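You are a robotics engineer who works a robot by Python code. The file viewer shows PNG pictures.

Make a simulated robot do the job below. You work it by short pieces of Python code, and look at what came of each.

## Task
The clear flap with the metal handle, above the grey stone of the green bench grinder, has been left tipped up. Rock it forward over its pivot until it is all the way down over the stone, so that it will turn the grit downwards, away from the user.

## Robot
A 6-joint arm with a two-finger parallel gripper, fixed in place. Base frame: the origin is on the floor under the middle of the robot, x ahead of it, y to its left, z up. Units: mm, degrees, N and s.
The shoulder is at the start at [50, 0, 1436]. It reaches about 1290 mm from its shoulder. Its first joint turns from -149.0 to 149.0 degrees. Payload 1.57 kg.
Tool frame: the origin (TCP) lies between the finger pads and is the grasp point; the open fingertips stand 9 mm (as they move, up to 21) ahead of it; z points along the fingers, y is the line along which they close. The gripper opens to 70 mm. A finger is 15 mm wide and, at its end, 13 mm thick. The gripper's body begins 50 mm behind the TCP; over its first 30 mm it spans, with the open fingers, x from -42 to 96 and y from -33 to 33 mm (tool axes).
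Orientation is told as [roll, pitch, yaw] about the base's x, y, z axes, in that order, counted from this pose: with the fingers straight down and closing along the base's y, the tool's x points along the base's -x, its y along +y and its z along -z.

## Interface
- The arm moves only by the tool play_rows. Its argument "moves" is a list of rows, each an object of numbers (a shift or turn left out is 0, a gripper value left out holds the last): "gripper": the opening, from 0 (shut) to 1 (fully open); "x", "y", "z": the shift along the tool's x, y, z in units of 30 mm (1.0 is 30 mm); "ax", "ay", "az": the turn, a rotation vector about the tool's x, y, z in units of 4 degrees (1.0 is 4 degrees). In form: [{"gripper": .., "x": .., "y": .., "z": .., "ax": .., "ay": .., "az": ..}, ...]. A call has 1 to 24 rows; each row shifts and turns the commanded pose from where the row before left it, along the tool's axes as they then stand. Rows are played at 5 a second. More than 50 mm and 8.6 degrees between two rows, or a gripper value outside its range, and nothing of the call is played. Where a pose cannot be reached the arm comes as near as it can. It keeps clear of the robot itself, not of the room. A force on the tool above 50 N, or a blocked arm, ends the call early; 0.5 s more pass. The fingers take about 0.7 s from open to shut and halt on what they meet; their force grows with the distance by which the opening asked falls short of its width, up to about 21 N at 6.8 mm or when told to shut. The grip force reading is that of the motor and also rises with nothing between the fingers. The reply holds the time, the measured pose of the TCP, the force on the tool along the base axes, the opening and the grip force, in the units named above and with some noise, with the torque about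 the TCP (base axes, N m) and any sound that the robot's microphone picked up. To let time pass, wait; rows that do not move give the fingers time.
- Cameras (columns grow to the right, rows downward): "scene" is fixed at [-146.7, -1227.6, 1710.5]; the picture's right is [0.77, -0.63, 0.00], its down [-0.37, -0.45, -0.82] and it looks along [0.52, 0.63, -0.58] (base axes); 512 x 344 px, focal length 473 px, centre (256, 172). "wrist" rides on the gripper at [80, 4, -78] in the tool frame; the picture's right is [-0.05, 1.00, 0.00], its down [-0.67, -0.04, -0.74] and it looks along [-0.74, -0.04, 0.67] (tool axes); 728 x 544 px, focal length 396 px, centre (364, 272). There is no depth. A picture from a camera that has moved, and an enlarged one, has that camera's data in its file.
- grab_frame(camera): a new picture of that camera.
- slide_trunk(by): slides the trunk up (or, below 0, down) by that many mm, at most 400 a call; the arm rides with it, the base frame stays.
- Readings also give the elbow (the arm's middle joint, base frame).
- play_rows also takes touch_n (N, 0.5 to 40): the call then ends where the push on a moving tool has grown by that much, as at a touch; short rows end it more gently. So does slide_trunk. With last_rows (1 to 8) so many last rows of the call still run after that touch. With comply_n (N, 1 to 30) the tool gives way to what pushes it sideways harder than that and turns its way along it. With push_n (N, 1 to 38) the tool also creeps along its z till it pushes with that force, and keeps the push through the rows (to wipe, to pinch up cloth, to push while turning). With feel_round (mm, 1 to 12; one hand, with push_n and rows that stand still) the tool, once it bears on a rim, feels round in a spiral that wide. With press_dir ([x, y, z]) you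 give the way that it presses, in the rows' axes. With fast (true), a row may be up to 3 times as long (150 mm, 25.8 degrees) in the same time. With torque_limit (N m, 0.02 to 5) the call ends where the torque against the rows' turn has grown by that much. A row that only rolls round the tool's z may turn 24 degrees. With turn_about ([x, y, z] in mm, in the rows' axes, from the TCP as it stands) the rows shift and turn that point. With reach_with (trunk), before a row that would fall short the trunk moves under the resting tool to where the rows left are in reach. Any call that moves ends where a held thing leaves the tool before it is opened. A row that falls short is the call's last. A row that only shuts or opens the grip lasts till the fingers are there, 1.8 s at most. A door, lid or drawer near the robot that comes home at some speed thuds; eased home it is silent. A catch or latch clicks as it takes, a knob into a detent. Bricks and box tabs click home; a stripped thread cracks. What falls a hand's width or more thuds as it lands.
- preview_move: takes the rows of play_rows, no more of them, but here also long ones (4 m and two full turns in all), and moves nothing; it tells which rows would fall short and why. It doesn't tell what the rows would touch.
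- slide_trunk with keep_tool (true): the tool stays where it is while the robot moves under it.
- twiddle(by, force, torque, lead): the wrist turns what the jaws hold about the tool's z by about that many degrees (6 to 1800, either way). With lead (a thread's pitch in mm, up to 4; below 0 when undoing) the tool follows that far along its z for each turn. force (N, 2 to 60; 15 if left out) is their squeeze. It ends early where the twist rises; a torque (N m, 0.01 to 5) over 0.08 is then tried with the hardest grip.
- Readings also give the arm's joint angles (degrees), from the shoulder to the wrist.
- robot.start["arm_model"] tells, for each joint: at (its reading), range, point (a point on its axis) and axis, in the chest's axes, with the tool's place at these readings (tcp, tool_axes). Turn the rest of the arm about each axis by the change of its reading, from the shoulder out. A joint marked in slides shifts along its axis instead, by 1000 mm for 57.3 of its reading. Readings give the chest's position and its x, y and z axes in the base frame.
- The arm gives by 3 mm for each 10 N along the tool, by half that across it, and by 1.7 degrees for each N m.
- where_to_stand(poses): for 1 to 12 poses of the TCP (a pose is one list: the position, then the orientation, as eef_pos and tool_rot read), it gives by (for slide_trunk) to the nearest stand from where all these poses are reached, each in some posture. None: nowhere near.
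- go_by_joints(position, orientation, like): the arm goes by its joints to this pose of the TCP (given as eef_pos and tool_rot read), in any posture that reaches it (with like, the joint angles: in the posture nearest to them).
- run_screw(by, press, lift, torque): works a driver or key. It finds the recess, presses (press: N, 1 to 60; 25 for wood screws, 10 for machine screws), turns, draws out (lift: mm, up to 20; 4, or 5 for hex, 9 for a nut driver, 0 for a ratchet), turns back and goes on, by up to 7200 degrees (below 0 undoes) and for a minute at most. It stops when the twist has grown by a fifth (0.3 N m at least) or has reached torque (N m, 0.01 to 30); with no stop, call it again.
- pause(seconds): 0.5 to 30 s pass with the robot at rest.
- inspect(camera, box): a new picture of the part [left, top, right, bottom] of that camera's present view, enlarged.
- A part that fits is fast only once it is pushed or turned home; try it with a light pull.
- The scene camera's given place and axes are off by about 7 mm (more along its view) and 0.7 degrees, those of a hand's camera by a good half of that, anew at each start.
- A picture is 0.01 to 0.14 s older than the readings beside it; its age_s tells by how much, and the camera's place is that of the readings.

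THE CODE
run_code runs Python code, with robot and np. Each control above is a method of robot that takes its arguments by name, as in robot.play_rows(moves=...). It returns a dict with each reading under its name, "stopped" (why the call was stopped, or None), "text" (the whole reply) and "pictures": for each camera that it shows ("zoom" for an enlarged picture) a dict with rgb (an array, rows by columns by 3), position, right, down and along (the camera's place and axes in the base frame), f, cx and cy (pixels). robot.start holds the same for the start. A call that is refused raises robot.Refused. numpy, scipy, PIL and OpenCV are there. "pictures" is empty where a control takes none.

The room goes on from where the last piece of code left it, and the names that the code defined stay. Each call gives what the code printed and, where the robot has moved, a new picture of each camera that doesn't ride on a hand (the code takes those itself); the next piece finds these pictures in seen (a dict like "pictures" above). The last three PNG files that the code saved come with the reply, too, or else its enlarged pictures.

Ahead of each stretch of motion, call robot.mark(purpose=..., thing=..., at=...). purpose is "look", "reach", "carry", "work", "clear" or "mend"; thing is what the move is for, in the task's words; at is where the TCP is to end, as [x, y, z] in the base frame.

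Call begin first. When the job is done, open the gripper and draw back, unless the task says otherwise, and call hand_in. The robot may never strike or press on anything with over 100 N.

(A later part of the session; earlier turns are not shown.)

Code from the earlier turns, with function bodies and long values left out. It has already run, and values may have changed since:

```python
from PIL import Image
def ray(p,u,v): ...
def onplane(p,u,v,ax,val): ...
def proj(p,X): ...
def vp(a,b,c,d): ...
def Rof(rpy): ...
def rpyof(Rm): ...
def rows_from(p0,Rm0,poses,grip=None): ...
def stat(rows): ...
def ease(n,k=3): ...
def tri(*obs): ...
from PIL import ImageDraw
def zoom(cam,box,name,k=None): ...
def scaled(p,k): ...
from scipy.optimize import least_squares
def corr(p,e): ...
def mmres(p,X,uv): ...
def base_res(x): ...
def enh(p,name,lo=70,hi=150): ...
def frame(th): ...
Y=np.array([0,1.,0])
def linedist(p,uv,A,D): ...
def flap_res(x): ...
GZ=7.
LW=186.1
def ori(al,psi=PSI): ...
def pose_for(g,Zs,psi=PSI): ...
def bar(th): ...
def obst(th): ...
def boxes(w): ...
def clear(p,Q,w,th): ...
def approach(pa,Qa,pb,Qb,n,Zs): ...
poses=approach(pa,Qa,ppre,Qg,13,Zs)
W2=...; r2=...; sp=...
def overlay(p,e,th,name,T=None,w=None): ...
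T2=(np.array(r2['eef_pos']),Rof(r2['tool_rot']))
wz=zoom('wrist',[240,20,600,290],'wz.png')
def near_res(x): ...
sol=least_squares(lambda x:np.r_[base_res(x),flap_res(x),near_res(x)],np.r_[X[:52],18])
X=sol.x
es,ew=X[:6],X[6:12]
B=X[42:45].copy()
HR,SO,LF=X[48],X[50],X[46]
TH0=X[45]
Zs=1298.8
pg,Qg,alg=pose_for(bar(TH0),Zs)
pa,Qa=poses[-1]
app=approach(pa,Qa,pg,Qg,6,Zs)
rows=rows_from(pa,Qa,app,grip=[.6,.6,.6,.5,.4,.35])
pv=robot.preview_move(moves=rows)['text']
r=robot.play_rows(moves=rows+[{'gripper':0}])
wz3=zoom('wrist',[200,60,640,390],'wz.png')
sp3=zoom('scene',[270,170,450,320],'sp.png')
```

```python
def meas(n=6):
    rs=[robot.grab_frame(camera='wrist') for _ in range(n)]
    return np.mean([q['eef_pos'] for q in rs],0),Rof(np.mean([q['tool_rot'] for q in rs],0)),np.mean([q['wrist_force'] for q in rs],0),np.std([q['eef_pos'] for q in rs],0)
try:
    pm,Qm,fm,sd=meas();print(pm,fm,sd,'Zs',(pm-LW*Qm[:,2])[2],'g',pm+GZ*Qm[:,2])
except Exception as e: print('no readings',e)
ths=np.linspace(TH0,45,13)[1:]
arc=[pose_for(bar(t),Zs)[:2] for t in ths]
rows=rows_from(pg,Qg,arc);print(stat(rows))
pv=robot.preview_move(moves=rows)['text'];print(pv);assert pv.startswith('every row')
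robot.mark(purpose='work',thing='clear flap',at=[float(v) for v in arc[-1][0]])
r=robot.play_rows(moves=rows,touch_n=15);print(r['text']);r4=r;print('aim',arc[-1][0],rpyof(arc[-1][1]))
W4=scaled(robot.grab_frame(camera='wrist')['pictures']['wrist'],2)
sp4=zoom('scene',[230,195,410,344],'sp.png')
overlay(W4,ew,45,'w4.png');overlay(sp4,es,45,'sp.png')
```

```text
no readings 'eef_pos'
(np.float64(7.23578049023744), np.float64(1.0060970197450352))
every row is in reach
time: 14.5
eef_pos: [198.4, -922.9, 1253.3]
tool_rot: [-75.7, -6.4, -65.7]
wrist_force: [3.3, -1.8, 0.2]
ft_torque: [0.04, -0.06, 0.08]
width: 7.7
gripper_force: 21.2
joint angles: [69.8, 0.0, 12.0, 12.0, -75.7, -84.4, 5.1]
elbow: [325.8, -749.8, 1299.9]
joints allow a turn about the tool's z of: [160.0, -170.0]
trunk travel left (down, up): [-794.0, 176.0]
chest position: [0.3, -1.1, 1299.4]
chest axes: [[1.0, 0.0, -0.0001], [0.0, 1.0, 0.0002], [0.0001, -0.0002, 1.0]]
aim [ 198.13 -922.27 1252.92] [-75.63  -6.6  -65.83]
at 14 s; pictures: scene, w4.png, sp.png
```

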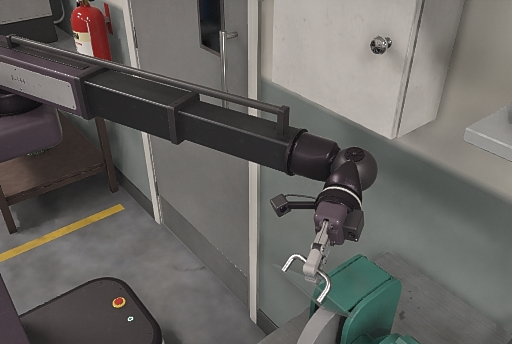

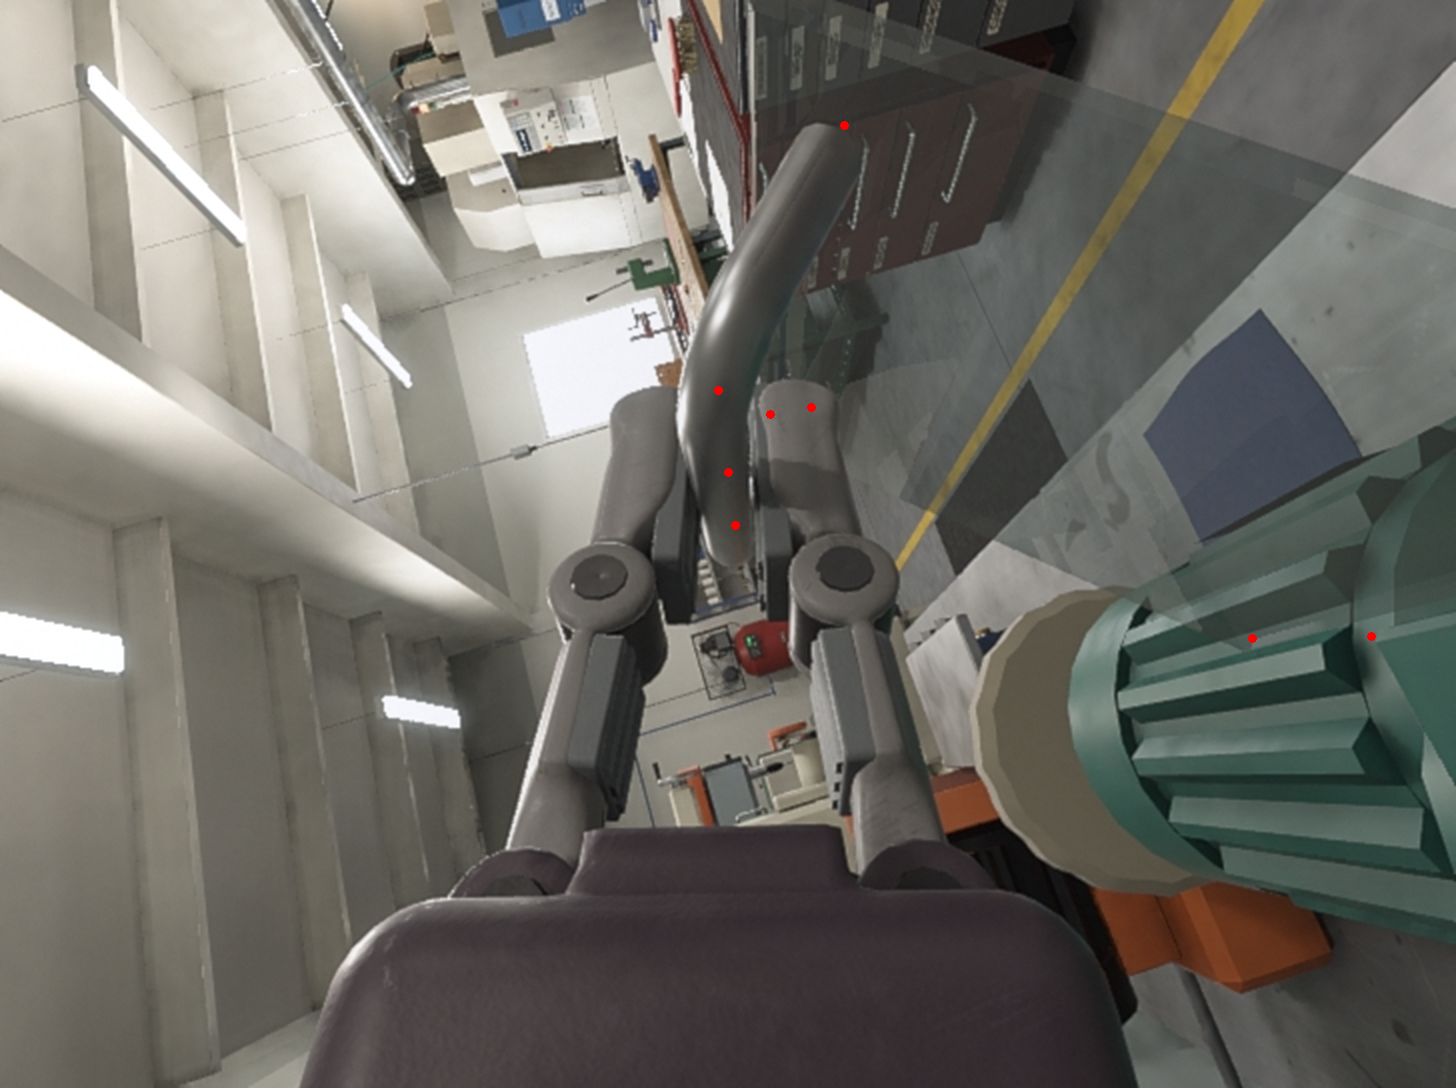

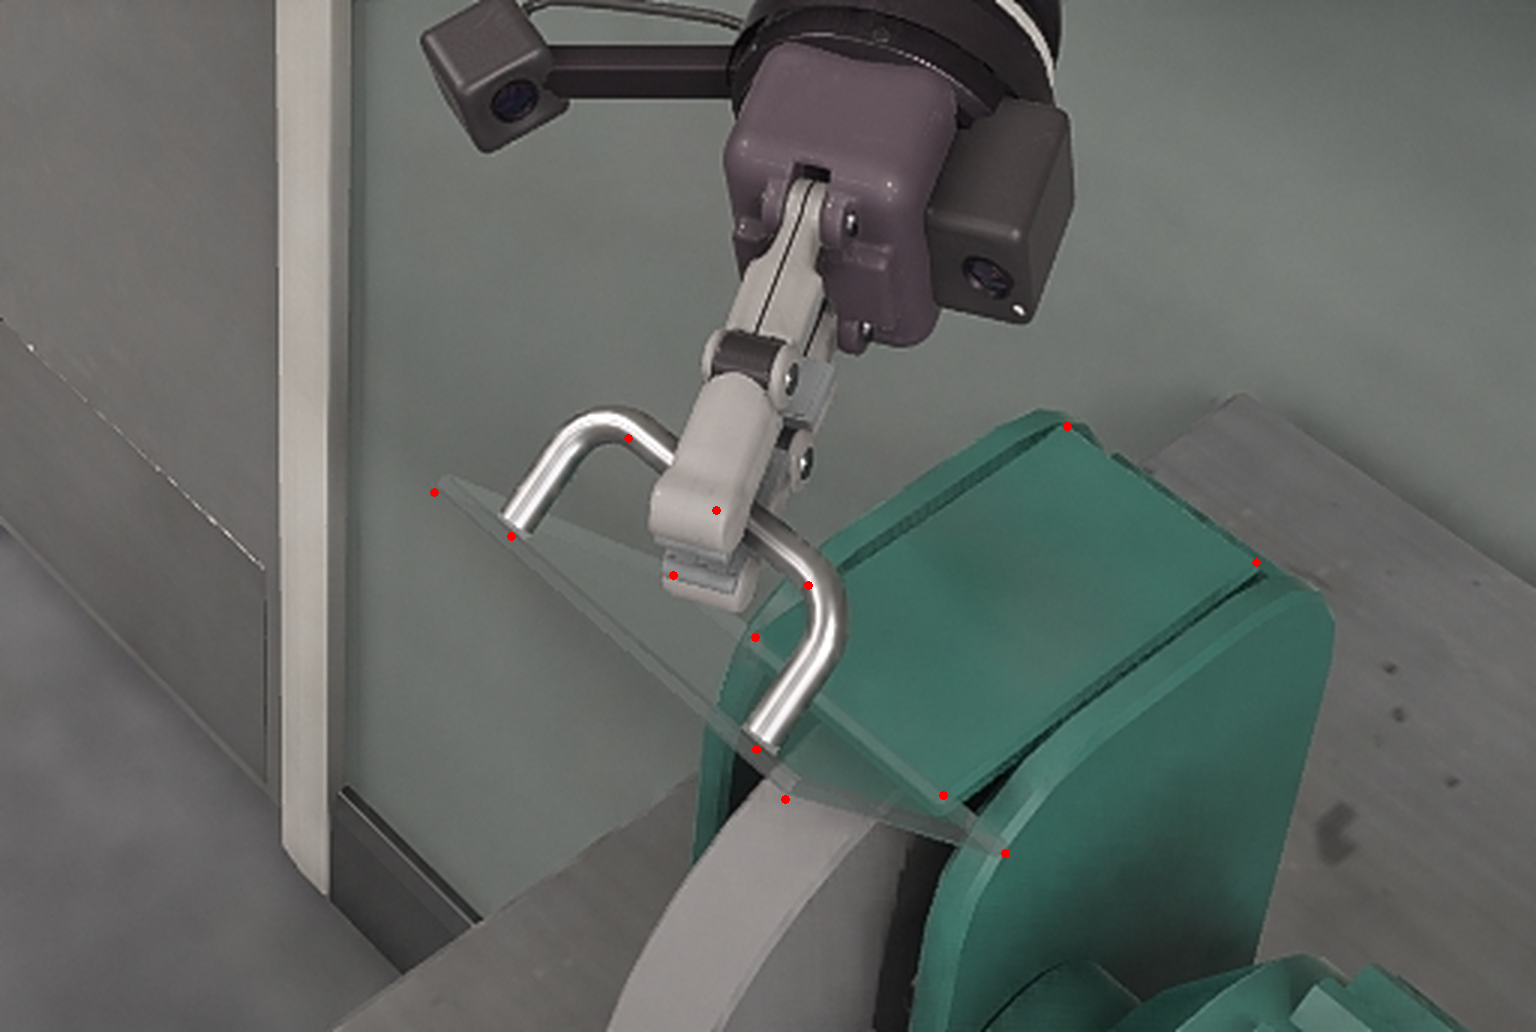

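```python
def fit_th(obs,t0):
    def f(t):
        u,n=frame(t[0]);return np.concatenate([mmres(p,B+a*u+b*Y+c*n,uv) for p,(a,b,c),uv in obs])
    s=least_squares(f,[t0]);return s.x[0],s.fun
q=corr(sp4,es);th4,res=fit_th([(q,(LF,X[47],0),(445,481)),(q,(LF,-X[47],0),(797,787))],45);print(th4,res)
pa,Qa=arc[-1]
d=bar(th4)-pa;k=np.linalg.lstsq(np.array([Qa[:,2],Y]).T,d,rcond=None)[0];print('bar along fingers',k,'across',d@Qa[:,1])
GZ=float(k[0]);dy=-k[1]
ths2=np.linspace(th4,-36,23)[1:]
arc2=[pose_for(bar(t)+dy*Y,Zs)[:2] for t in ths2]
print([clear(p,Q,7.7,t)['plate'] for (p,Q),t in zip(arc2,ths2)])
rows=rows_from(pa,Qa,arc2);print(stat(rows))
pv=robot.preview_move(moves=rows)['text'];print(pv);assert pv.startswith('every row') and 1<GZ<8
robot.mark(purpose='work',thing='clear flap',at=[float(v) for v in arc2[-1][0]])
r=robot.play_rows(moves=rows,touch_n=9);print(r['text']);r5=r
def th_of(r):
    g=np.array(r['eef_pos'])+GZ*Rof(r['tool_rot'])[:,2]-B
    return np.degrees(np.arctan2(g[2],-g[0])-np.arctan2(SO,HR)),np.hypot(g[0],g[2])-np.hypot(SO,HR)
th5,dr=th_of(r);print(th5,dr)
W5=scaled(robot.grab_frame(camera='wrist')['pictures']['wrist'],2)
sp5=zoom('scene',[210,195,410,344],'sp.png')
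overlay(W5,ew,th5,'w5.png');overlay(sp5,es,th5,'sp.png')
```

```text
46.720822028406744 [-0.3  -0.2  -0.32 -0.23]
bar along fingers [ 3.74 -1.38] across -0.5016224627528753
[6.0, 5.9, 5.6, 5.6, 5.6, 5.5, 5.5, 5.7, 5.6, 5.6, 5.7, 5.9, 6.1, 6.1, 6.1, 6.2, 6.2, 6.2, 6.2, 6.1, 6.1, 5.7]
(np.float64(6.540044851943751), np.float64(6.965234550222205))
every row is in reach
time: 18.7
eef_pos: [142.1, -923.2, 1196.1]
tool_rot: [-53.8, -15.1, -69.7]
wrist_force: [-2.2, 0.3, -2.9]
ft_torque: [0.07, 0.01, 0.08]
width: 7.7
gripper_force: 21.8
joint angles: [75.1, 0.0, 11.2, 11.2, -54.2, -76.7, 9.1]
elbow: [250.9, -747.3, 1300.3]
joints allow a turn about the tool's z of: [160.0, -180.0]
trunk travel left (down, up): [-795.0, 175.0]
chest position: [-0.3, -0.8, 1301.0]
chest axes: [[1.0, 0.0, 0.0004], [0.0, 1.0, 0.0002], [-0.0004, -0.0002, 1.0]]
heard: thud
stopped in row 14: the force on the tool changed by as much as was asked; the commanded pose now lies on the row's line, as far along as the tool got
-0.23780010689439815 2.1396111192625824
at 19 s; pictures: scene, w5.png, sp.png
```

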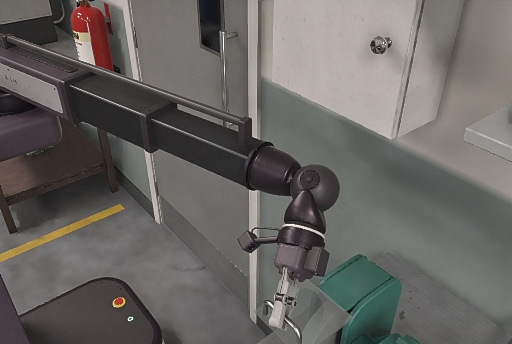

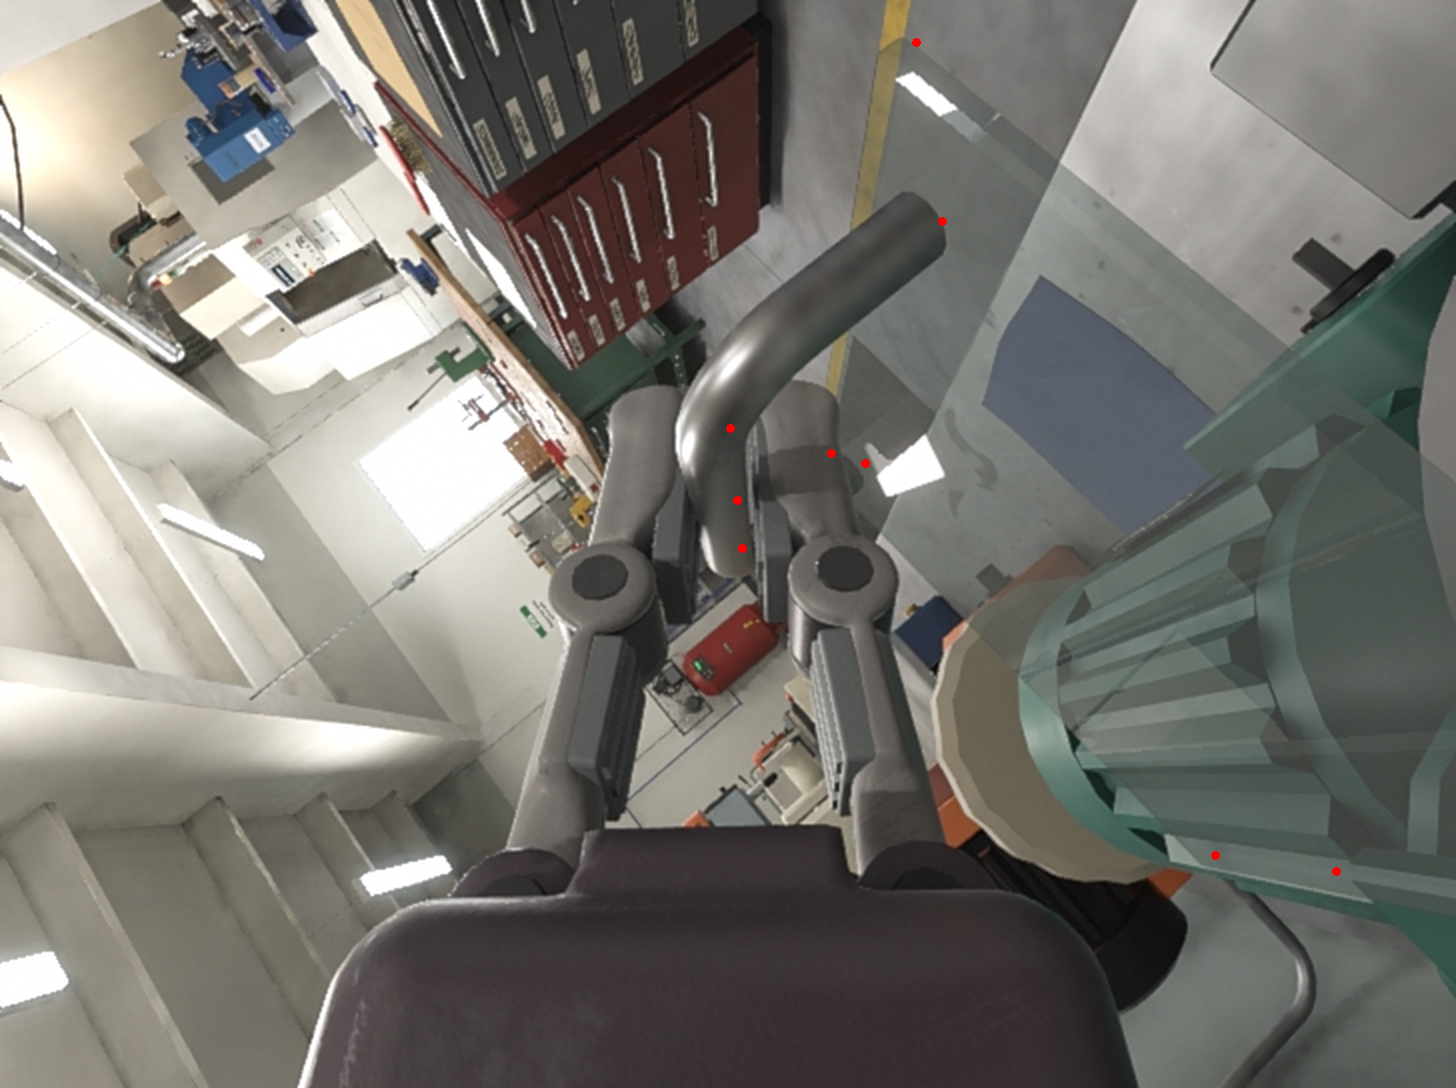

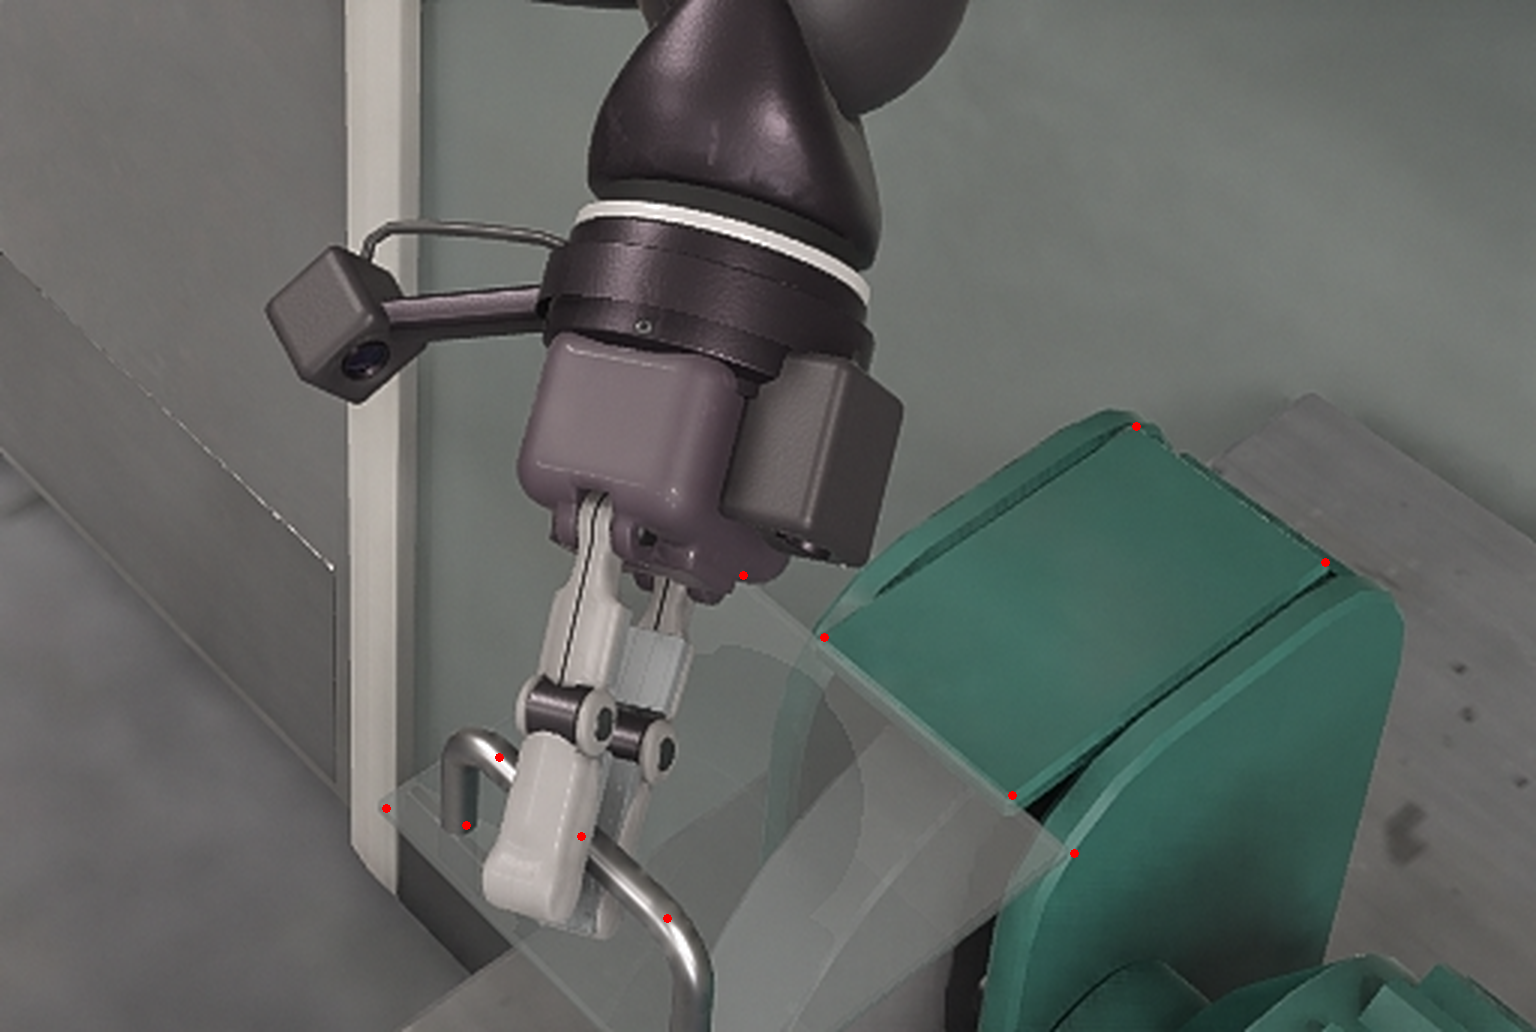

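```python
se=zoom('scene',[245,268,358,344],'se.png');enh(se,'se.png',60,170)
we=zoom('wrist',[400,0,728,246],'we.png')
```

```text
at 19 s; pictures: se.png, we.png
```

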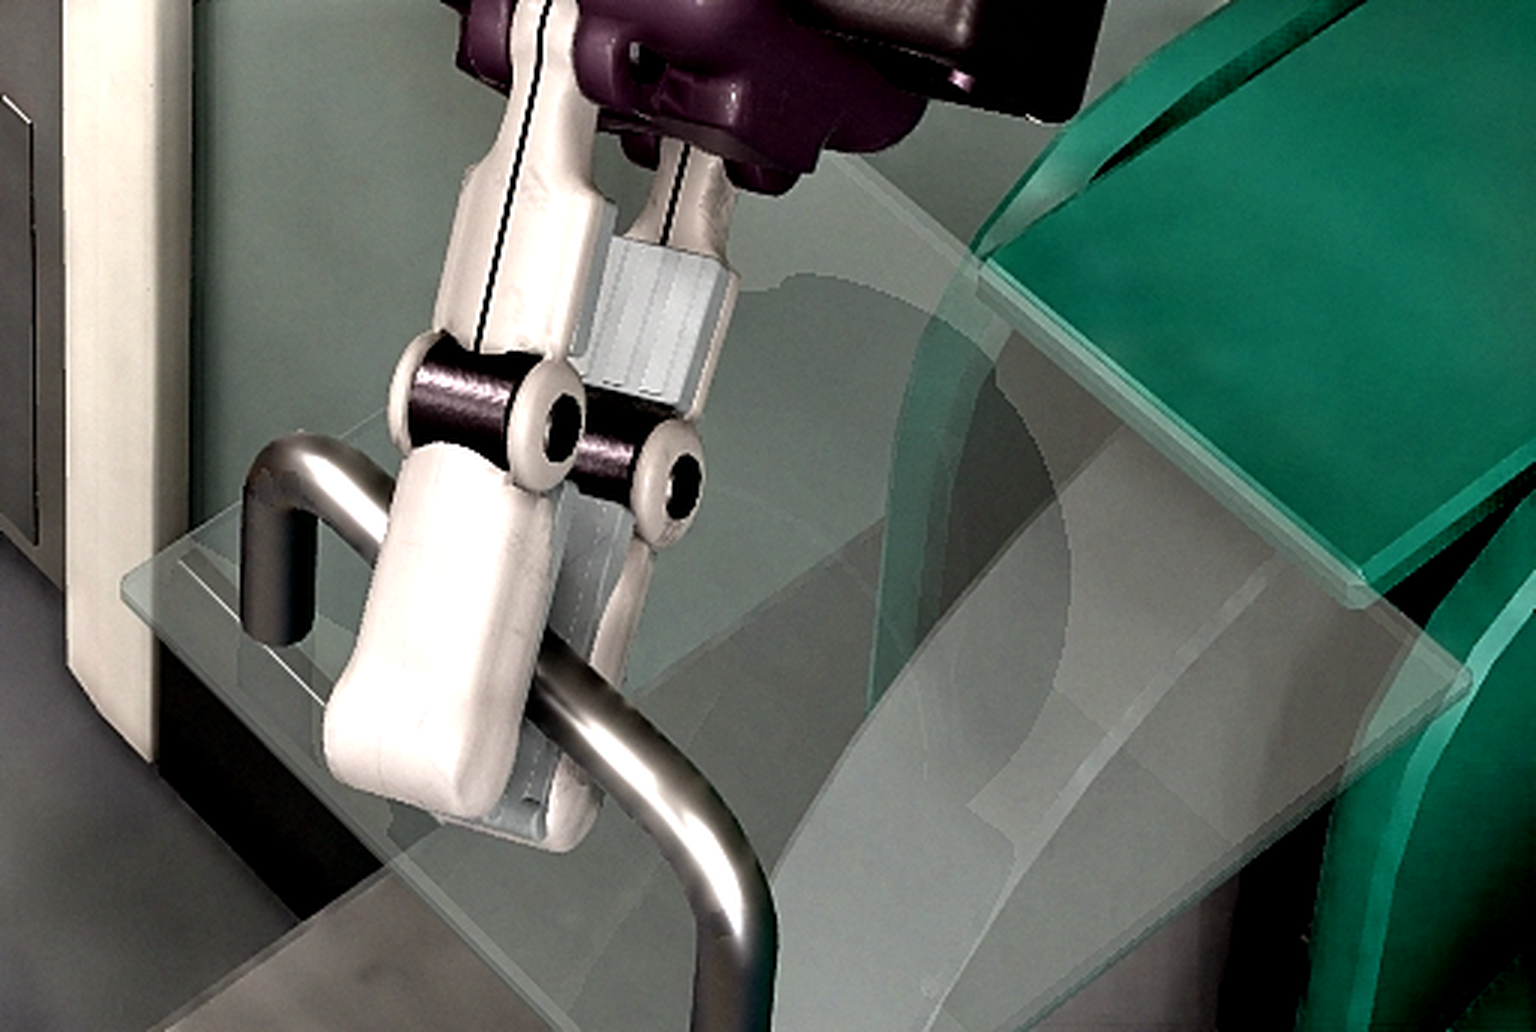

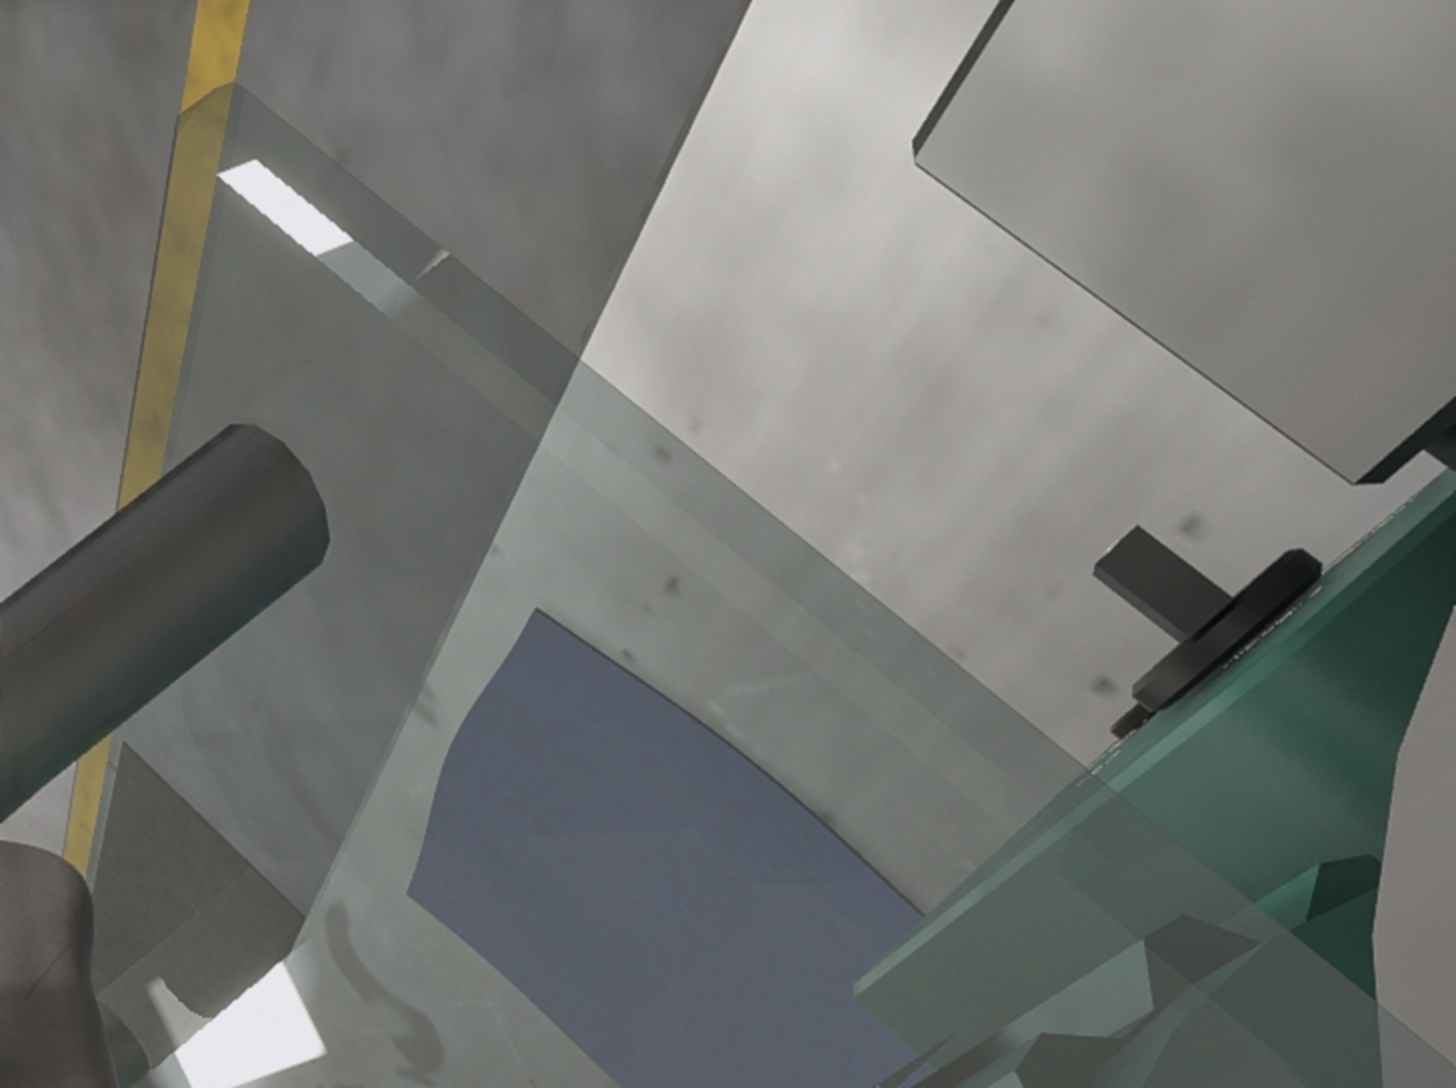

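```python
print(fit_th([(corr(se,es),(LF,X[47],0),(120,588))],0),fit_th([(corr(we,ew),(LF,X[47],0),(205,95))],0))
q=corr(se,es);a=onplane(q,1040,1018,1,B[1]-X[47]);b=onplane(q,1470,688,1,B[1]-X[47]);print('edge slope',np.degrees(np.arctan2(a[2]-b[2],b[0]-a[0])))
pa=np.array(r5['eef_pos']);Qa=Rof(r5['tool_rot']);Zc=(pa-LW*Qa[:,2])[2];print(Zc)
g=pa+GZ*Qa[:,2]
pr=[pose_for(g+[0,0,-d],Zc)[:2] for d in (1,2,3)]
rows=rows_from(pa,Qa,pr);print(rows)
robot.mark(purpose='work',thing='clear flap',at=[float(v) for v in pr[-1][0]])
r=robot.play_rows(moves=rows+[{},{},{}]);print(r['text']);r6=r
se2=zoom('scene',[245,268,358,344],'se.png');enh(se2,'se.png',60,170)
```

```text
(np.float64(0.3412868524083795), array([1.68, 0.01])) (np.float64(0.9405138307392074), array([0.86, 1.14]))
edge slope 0.07138289460901585
1302.2167523984021
[{'x': 0.00846513347646786, 'y': 0.025199044123267, 'z': 0.019009697684230234, 'ax': -0.08852381330739889, 'ay': 0.025621411954071926, 'az': 0.163792903557859}, {'x': 0.008946403206864616, 'y': 0.02489932262663981, 'z': 0.019185623590790072, 'ax': -0.0979759746870615, 'ay': 1.9667541819431059e-16, 'az': 0.04568694731177698}, {'x': 0.009028299502085528, 'y': 0.024733450145224895, 'z': 0.019361250762655415, 'ax': -0.09859709309051393, 'ay': 1.345546360973044e-17, 'az': 0.04597657957992796}]
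time: 19.9
eef_pos: [141.9, -922.5, 1194.3]
tool_rot: [-53.0, -16.1, -70.4]
wrist_force: [-4.7, -8.8, 27.4]
mean force: [-3.41, -8.47, 26.22]
ft_torque: [0.2, 0.09, 0.14]
width: 7.7
gripper_force: 20.7
joint angles: [75.2, 0.0, 11.3, 11.3, -53.6, -76.6, 10.0]
elbow: [247.3, -750.1, 1305.6]
joints allow a turn about the tool's z of: [160.0, -180.0]
trunk travel left (down, up): [-795.0, 175.0]
chest position: [-1.6, 1.6, 1300.4]
chest axes: [[1.0, 0.0, 0.001], [0.0, 1.0, -0.0014], [-0.001, 0.0014, 1.0]]
at 20 s; pictures: scene, se.png
```

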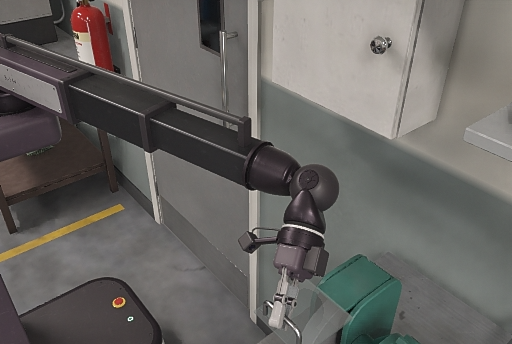

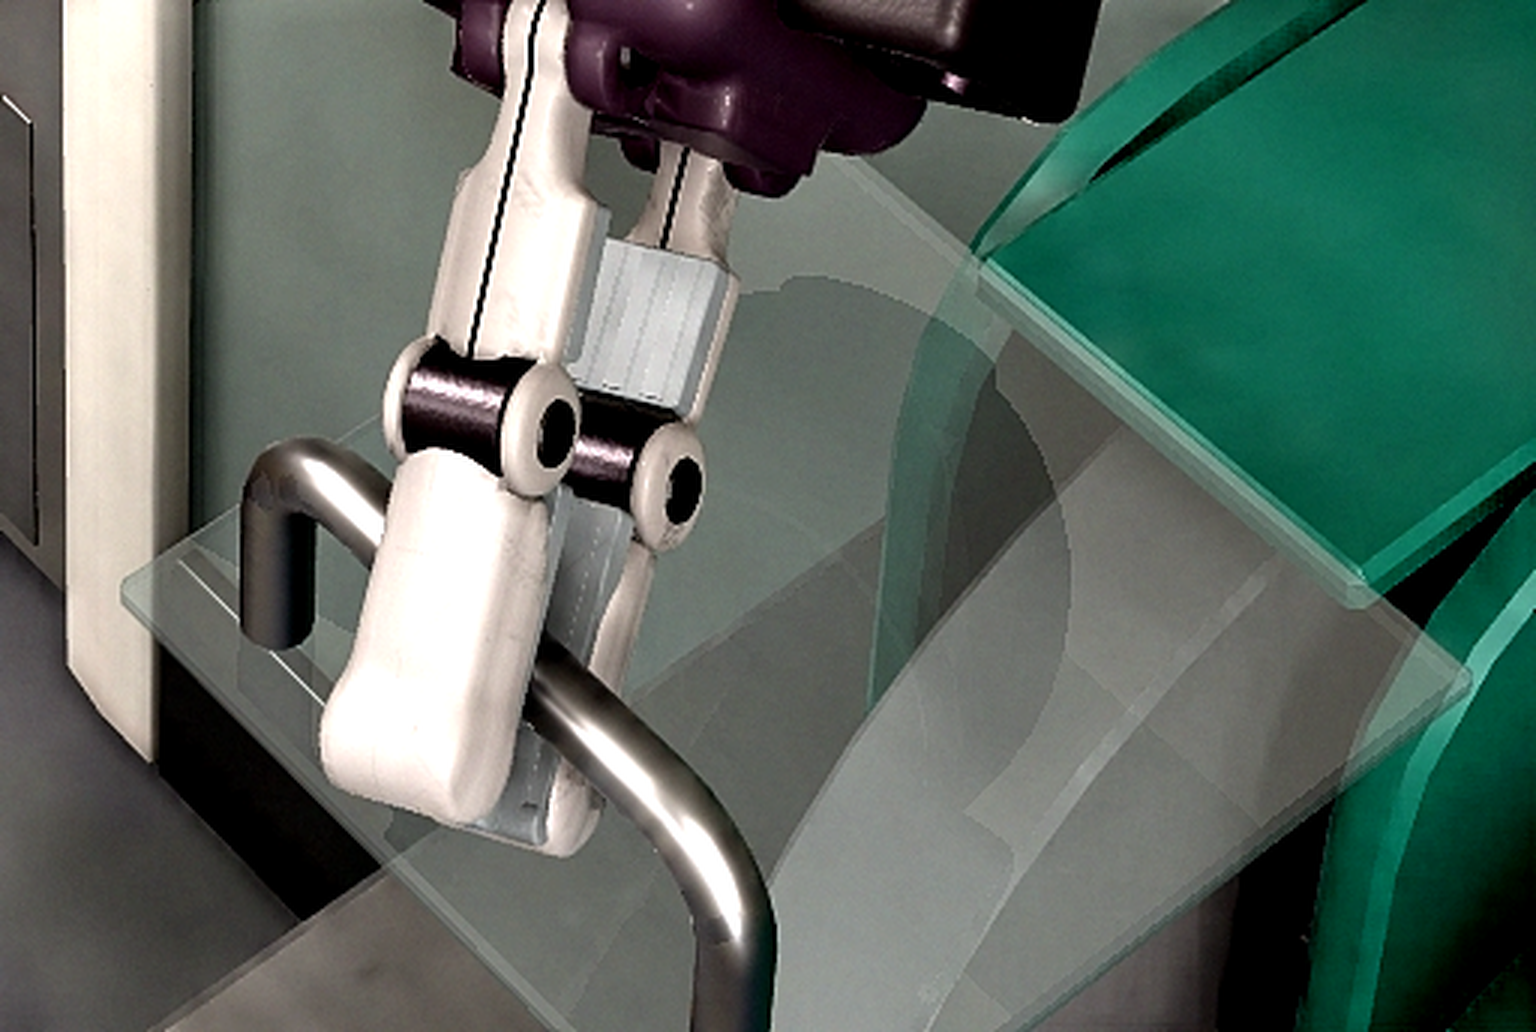

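```python
pa,Qa=pr[-1];g0=pa+GZ*Qa[:,2];back=-Qa[:,2]
c1=g0+back*85;ge=np.array([205,-765,1262.])
gs=[(1-s)**2*g0+2*s*(1-s)*c1+s*s*ge for s in (0.04,0.11,0.21,0.34,0.49,0.64,0.77,0.88,0.96,1)]
out=[pose_for(g,Zc)[:2] for g in gs]
ws_=[20,28,40,55,70,70,70,70,70,70]
print(clear(pa,Qa,15,0))
for (p,Q),w in zip(out,ws_): print(p,clear(p,Q,w,0),clear(p,Q,max(15,w-15),0)['handle'])
rows=[{'gripper':15/70}]+rows_from(pa,Qa,out,grip=[w/70 for w in ws_]);print(stat(rows[1:]))
pv=robot.preview_move(moves=rows)['text'];print(pv)
ok=pv.startswith('every row') and all(clear(p,Q,w,0)['handle']>1 and clear(p,Q,w,0)['plate']>0 for (p,Q),w in zip(out,ws_))
if ok:
    robot.mark(purpose='clear',thing='metal handle of the clear flap',at=[float(v) for v in out[-1][0]])
    r=robot.play_rows(moves=rows);print(r['text'])
    W7=scaled(robot.grab_frame(camera='wrist')['pictures']['wrist'],2);overlay(W7,ew,0,'w7.png')
    se3=zoom('scene',[245,268,358,344],'se.png');enh(se3,'se.png',60,170)
```

```text
{'plate': 0.4, 'handle': 3.1, 'hood': 56.4, 'cab': 248, 'shelf': 168}
[ 146.74 -920.19 1197.02] {'plate': 2.4, 'handle': 5.7, 'hood': 54.9, 'cab': 239, 'shelf': 166} 3.2
[ 154.52 -914.24 1203.56] {'plate': 6.1, 'handle': 9.8, 'hood': 53.1, 'cab': 226, 'shelf': 163} 3.3
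[ 164.73 -904.24 1212.43] {'plate': 10.7, 'handle': 15.2, 'hood': 52.3, 'cab': 208, 'shelf': 161} 8.3
[ 176.41 -888.61 1223.12] {'plate': 15.8, 'handle': 28.1, 'hood': 45.9, 'cab': 187, 'shelf': 162} 22.7
[ 187.68 -866.89 1234.28] {'plate': 24.6, 'handle': 52.8, 'hood': 43.8, 'cab': 168, 'shelf': 170} 43.8
[ 196.57 -841.21 1244.18] {'plate': 42.1, 'handle': 71.4, 'hood': 60.9, 'cab': 155, 'shelf': 184} 63.8
[ 202.37 -815.75 1251.74] {'plate': 64.8, 'handle': 91.6, 'hood': 78.6, 'cab': 147, 'shelf': 201} 84.5
[ 205.89 -791.88 1257.4 ] {'plate': 87.3, 'handle': 111.3, 'hood': 98.5, 'cab': 142, 'shelf': 219} 104.7
[ 207.66 -773.19 1261.08] {'plate': 105.2, 'handle': 127.1, 'hood': 115.2, 'cab': 139, 'shelf': 234} 121.0
[ 208.29 -763.42 1262.79] {'plate': 114.6, 'handle': 135.5, 'hood': 124.2, 'cab': 138, 'shelf': 242} 129.7
(np.float64(28.925699178407704), np.float64(4.21372607818562))
every row is in reach
time: 24.1
eef_pos: [209.5, -763.0, 1261.7]
tool_rot: [-77.2, -6.3, -65.9]
wrist_force: [-0.1, 0.1, -0.1]
ft_torque: [-0.02, -0.02, -0.04]
width: 70.2
gripper_force: 0.0
joint angles: [64.7, 0.0, 8.0, 8.0, -77.3, -89.9, 6.4]
elbow: [333.0, -594.1, 1303.4]
joints allow a turn about the tool's z of: [160.0, -170.0]
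trunk travel left (down, up): [-798.0, 172.0]
chest position: [-0.8, 0.2, 1302.3]
chest axes: [[1.0, 0.0, 0.0002], [0.0, 1.0, 0.0001], [-0.0002, -0.0001, 1.0]]
at 24 s; pictures: scene, w7.png, se.png
```

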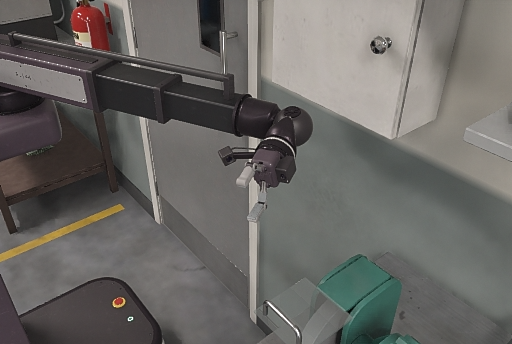

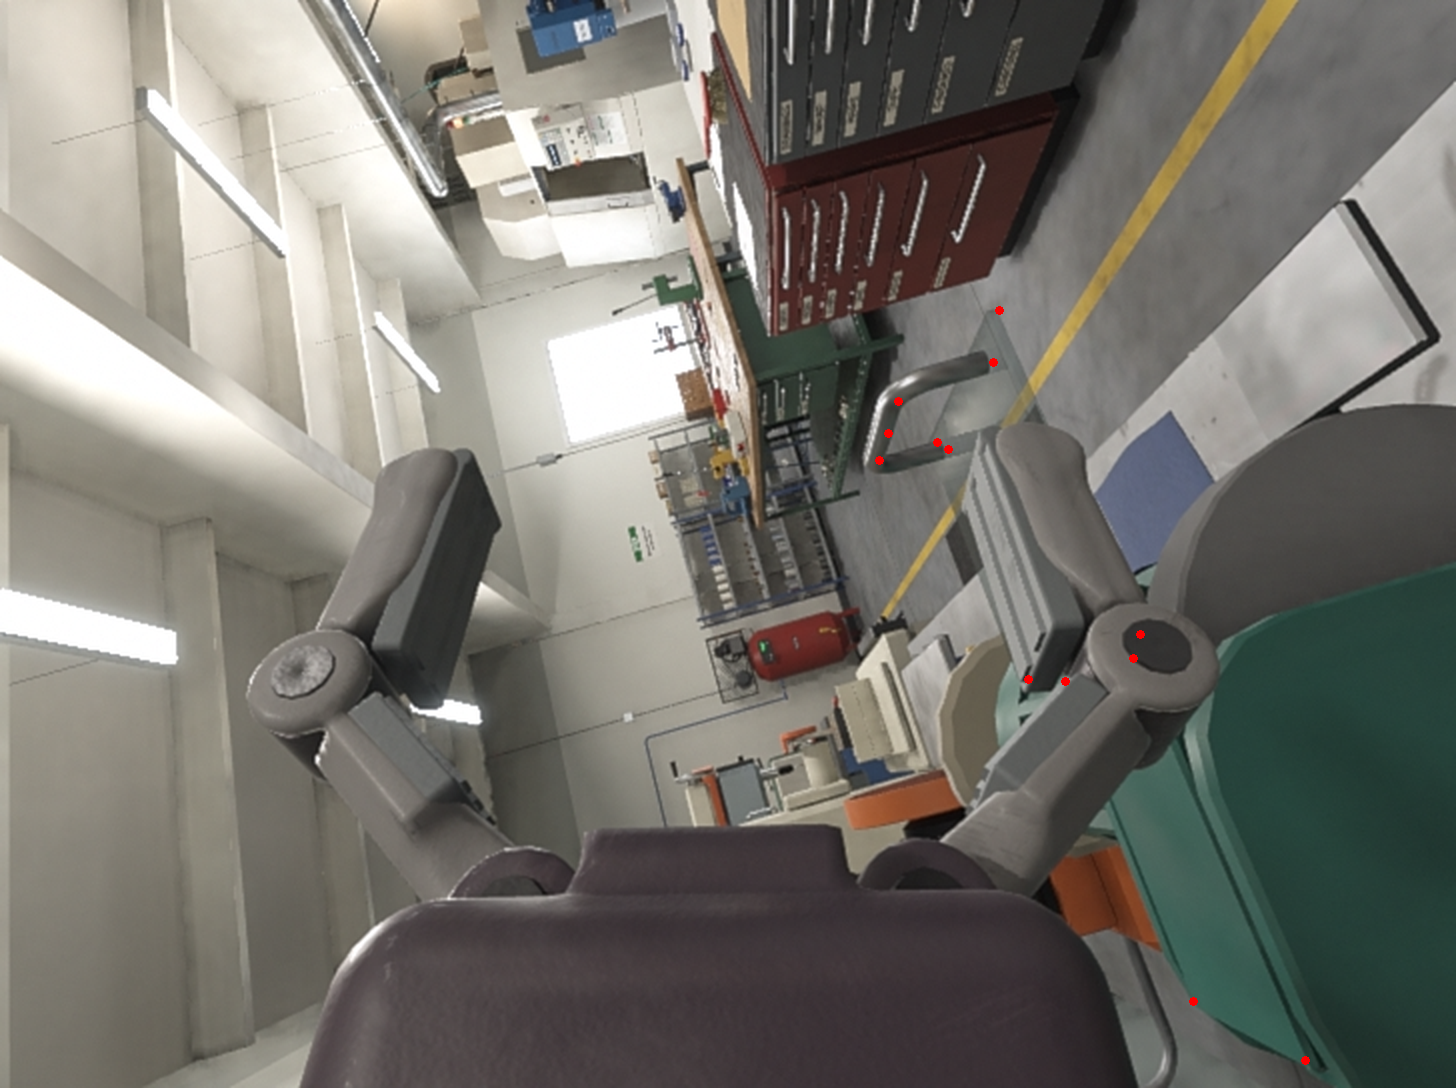

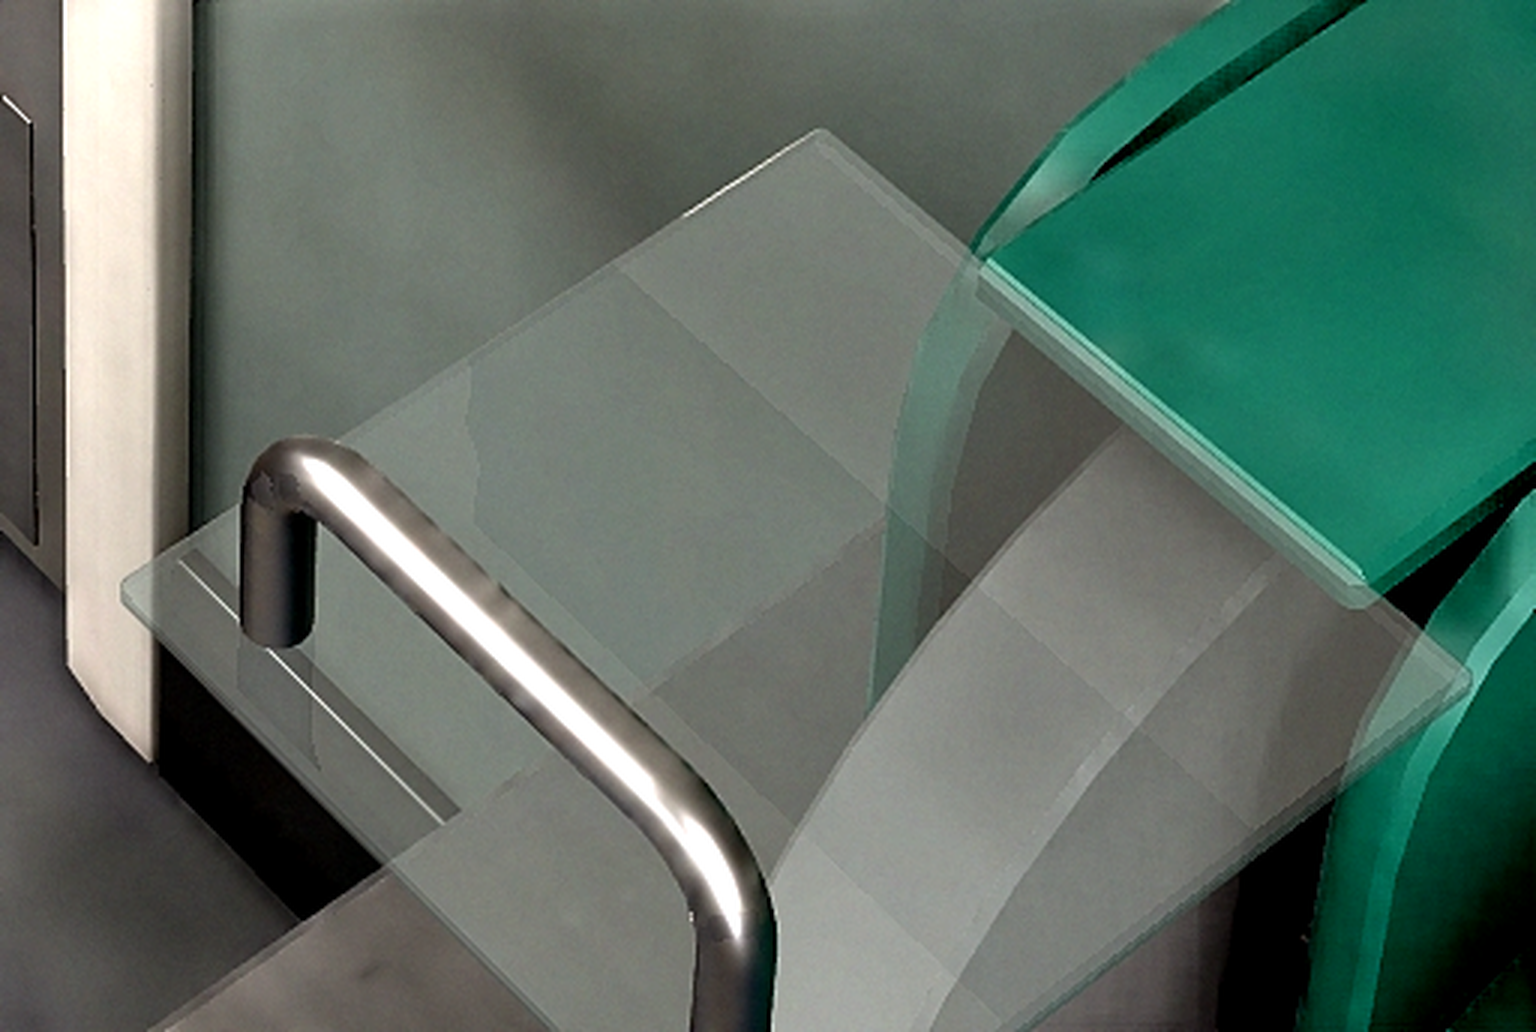

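Request:
hand_in()

```text
Handed in.
```

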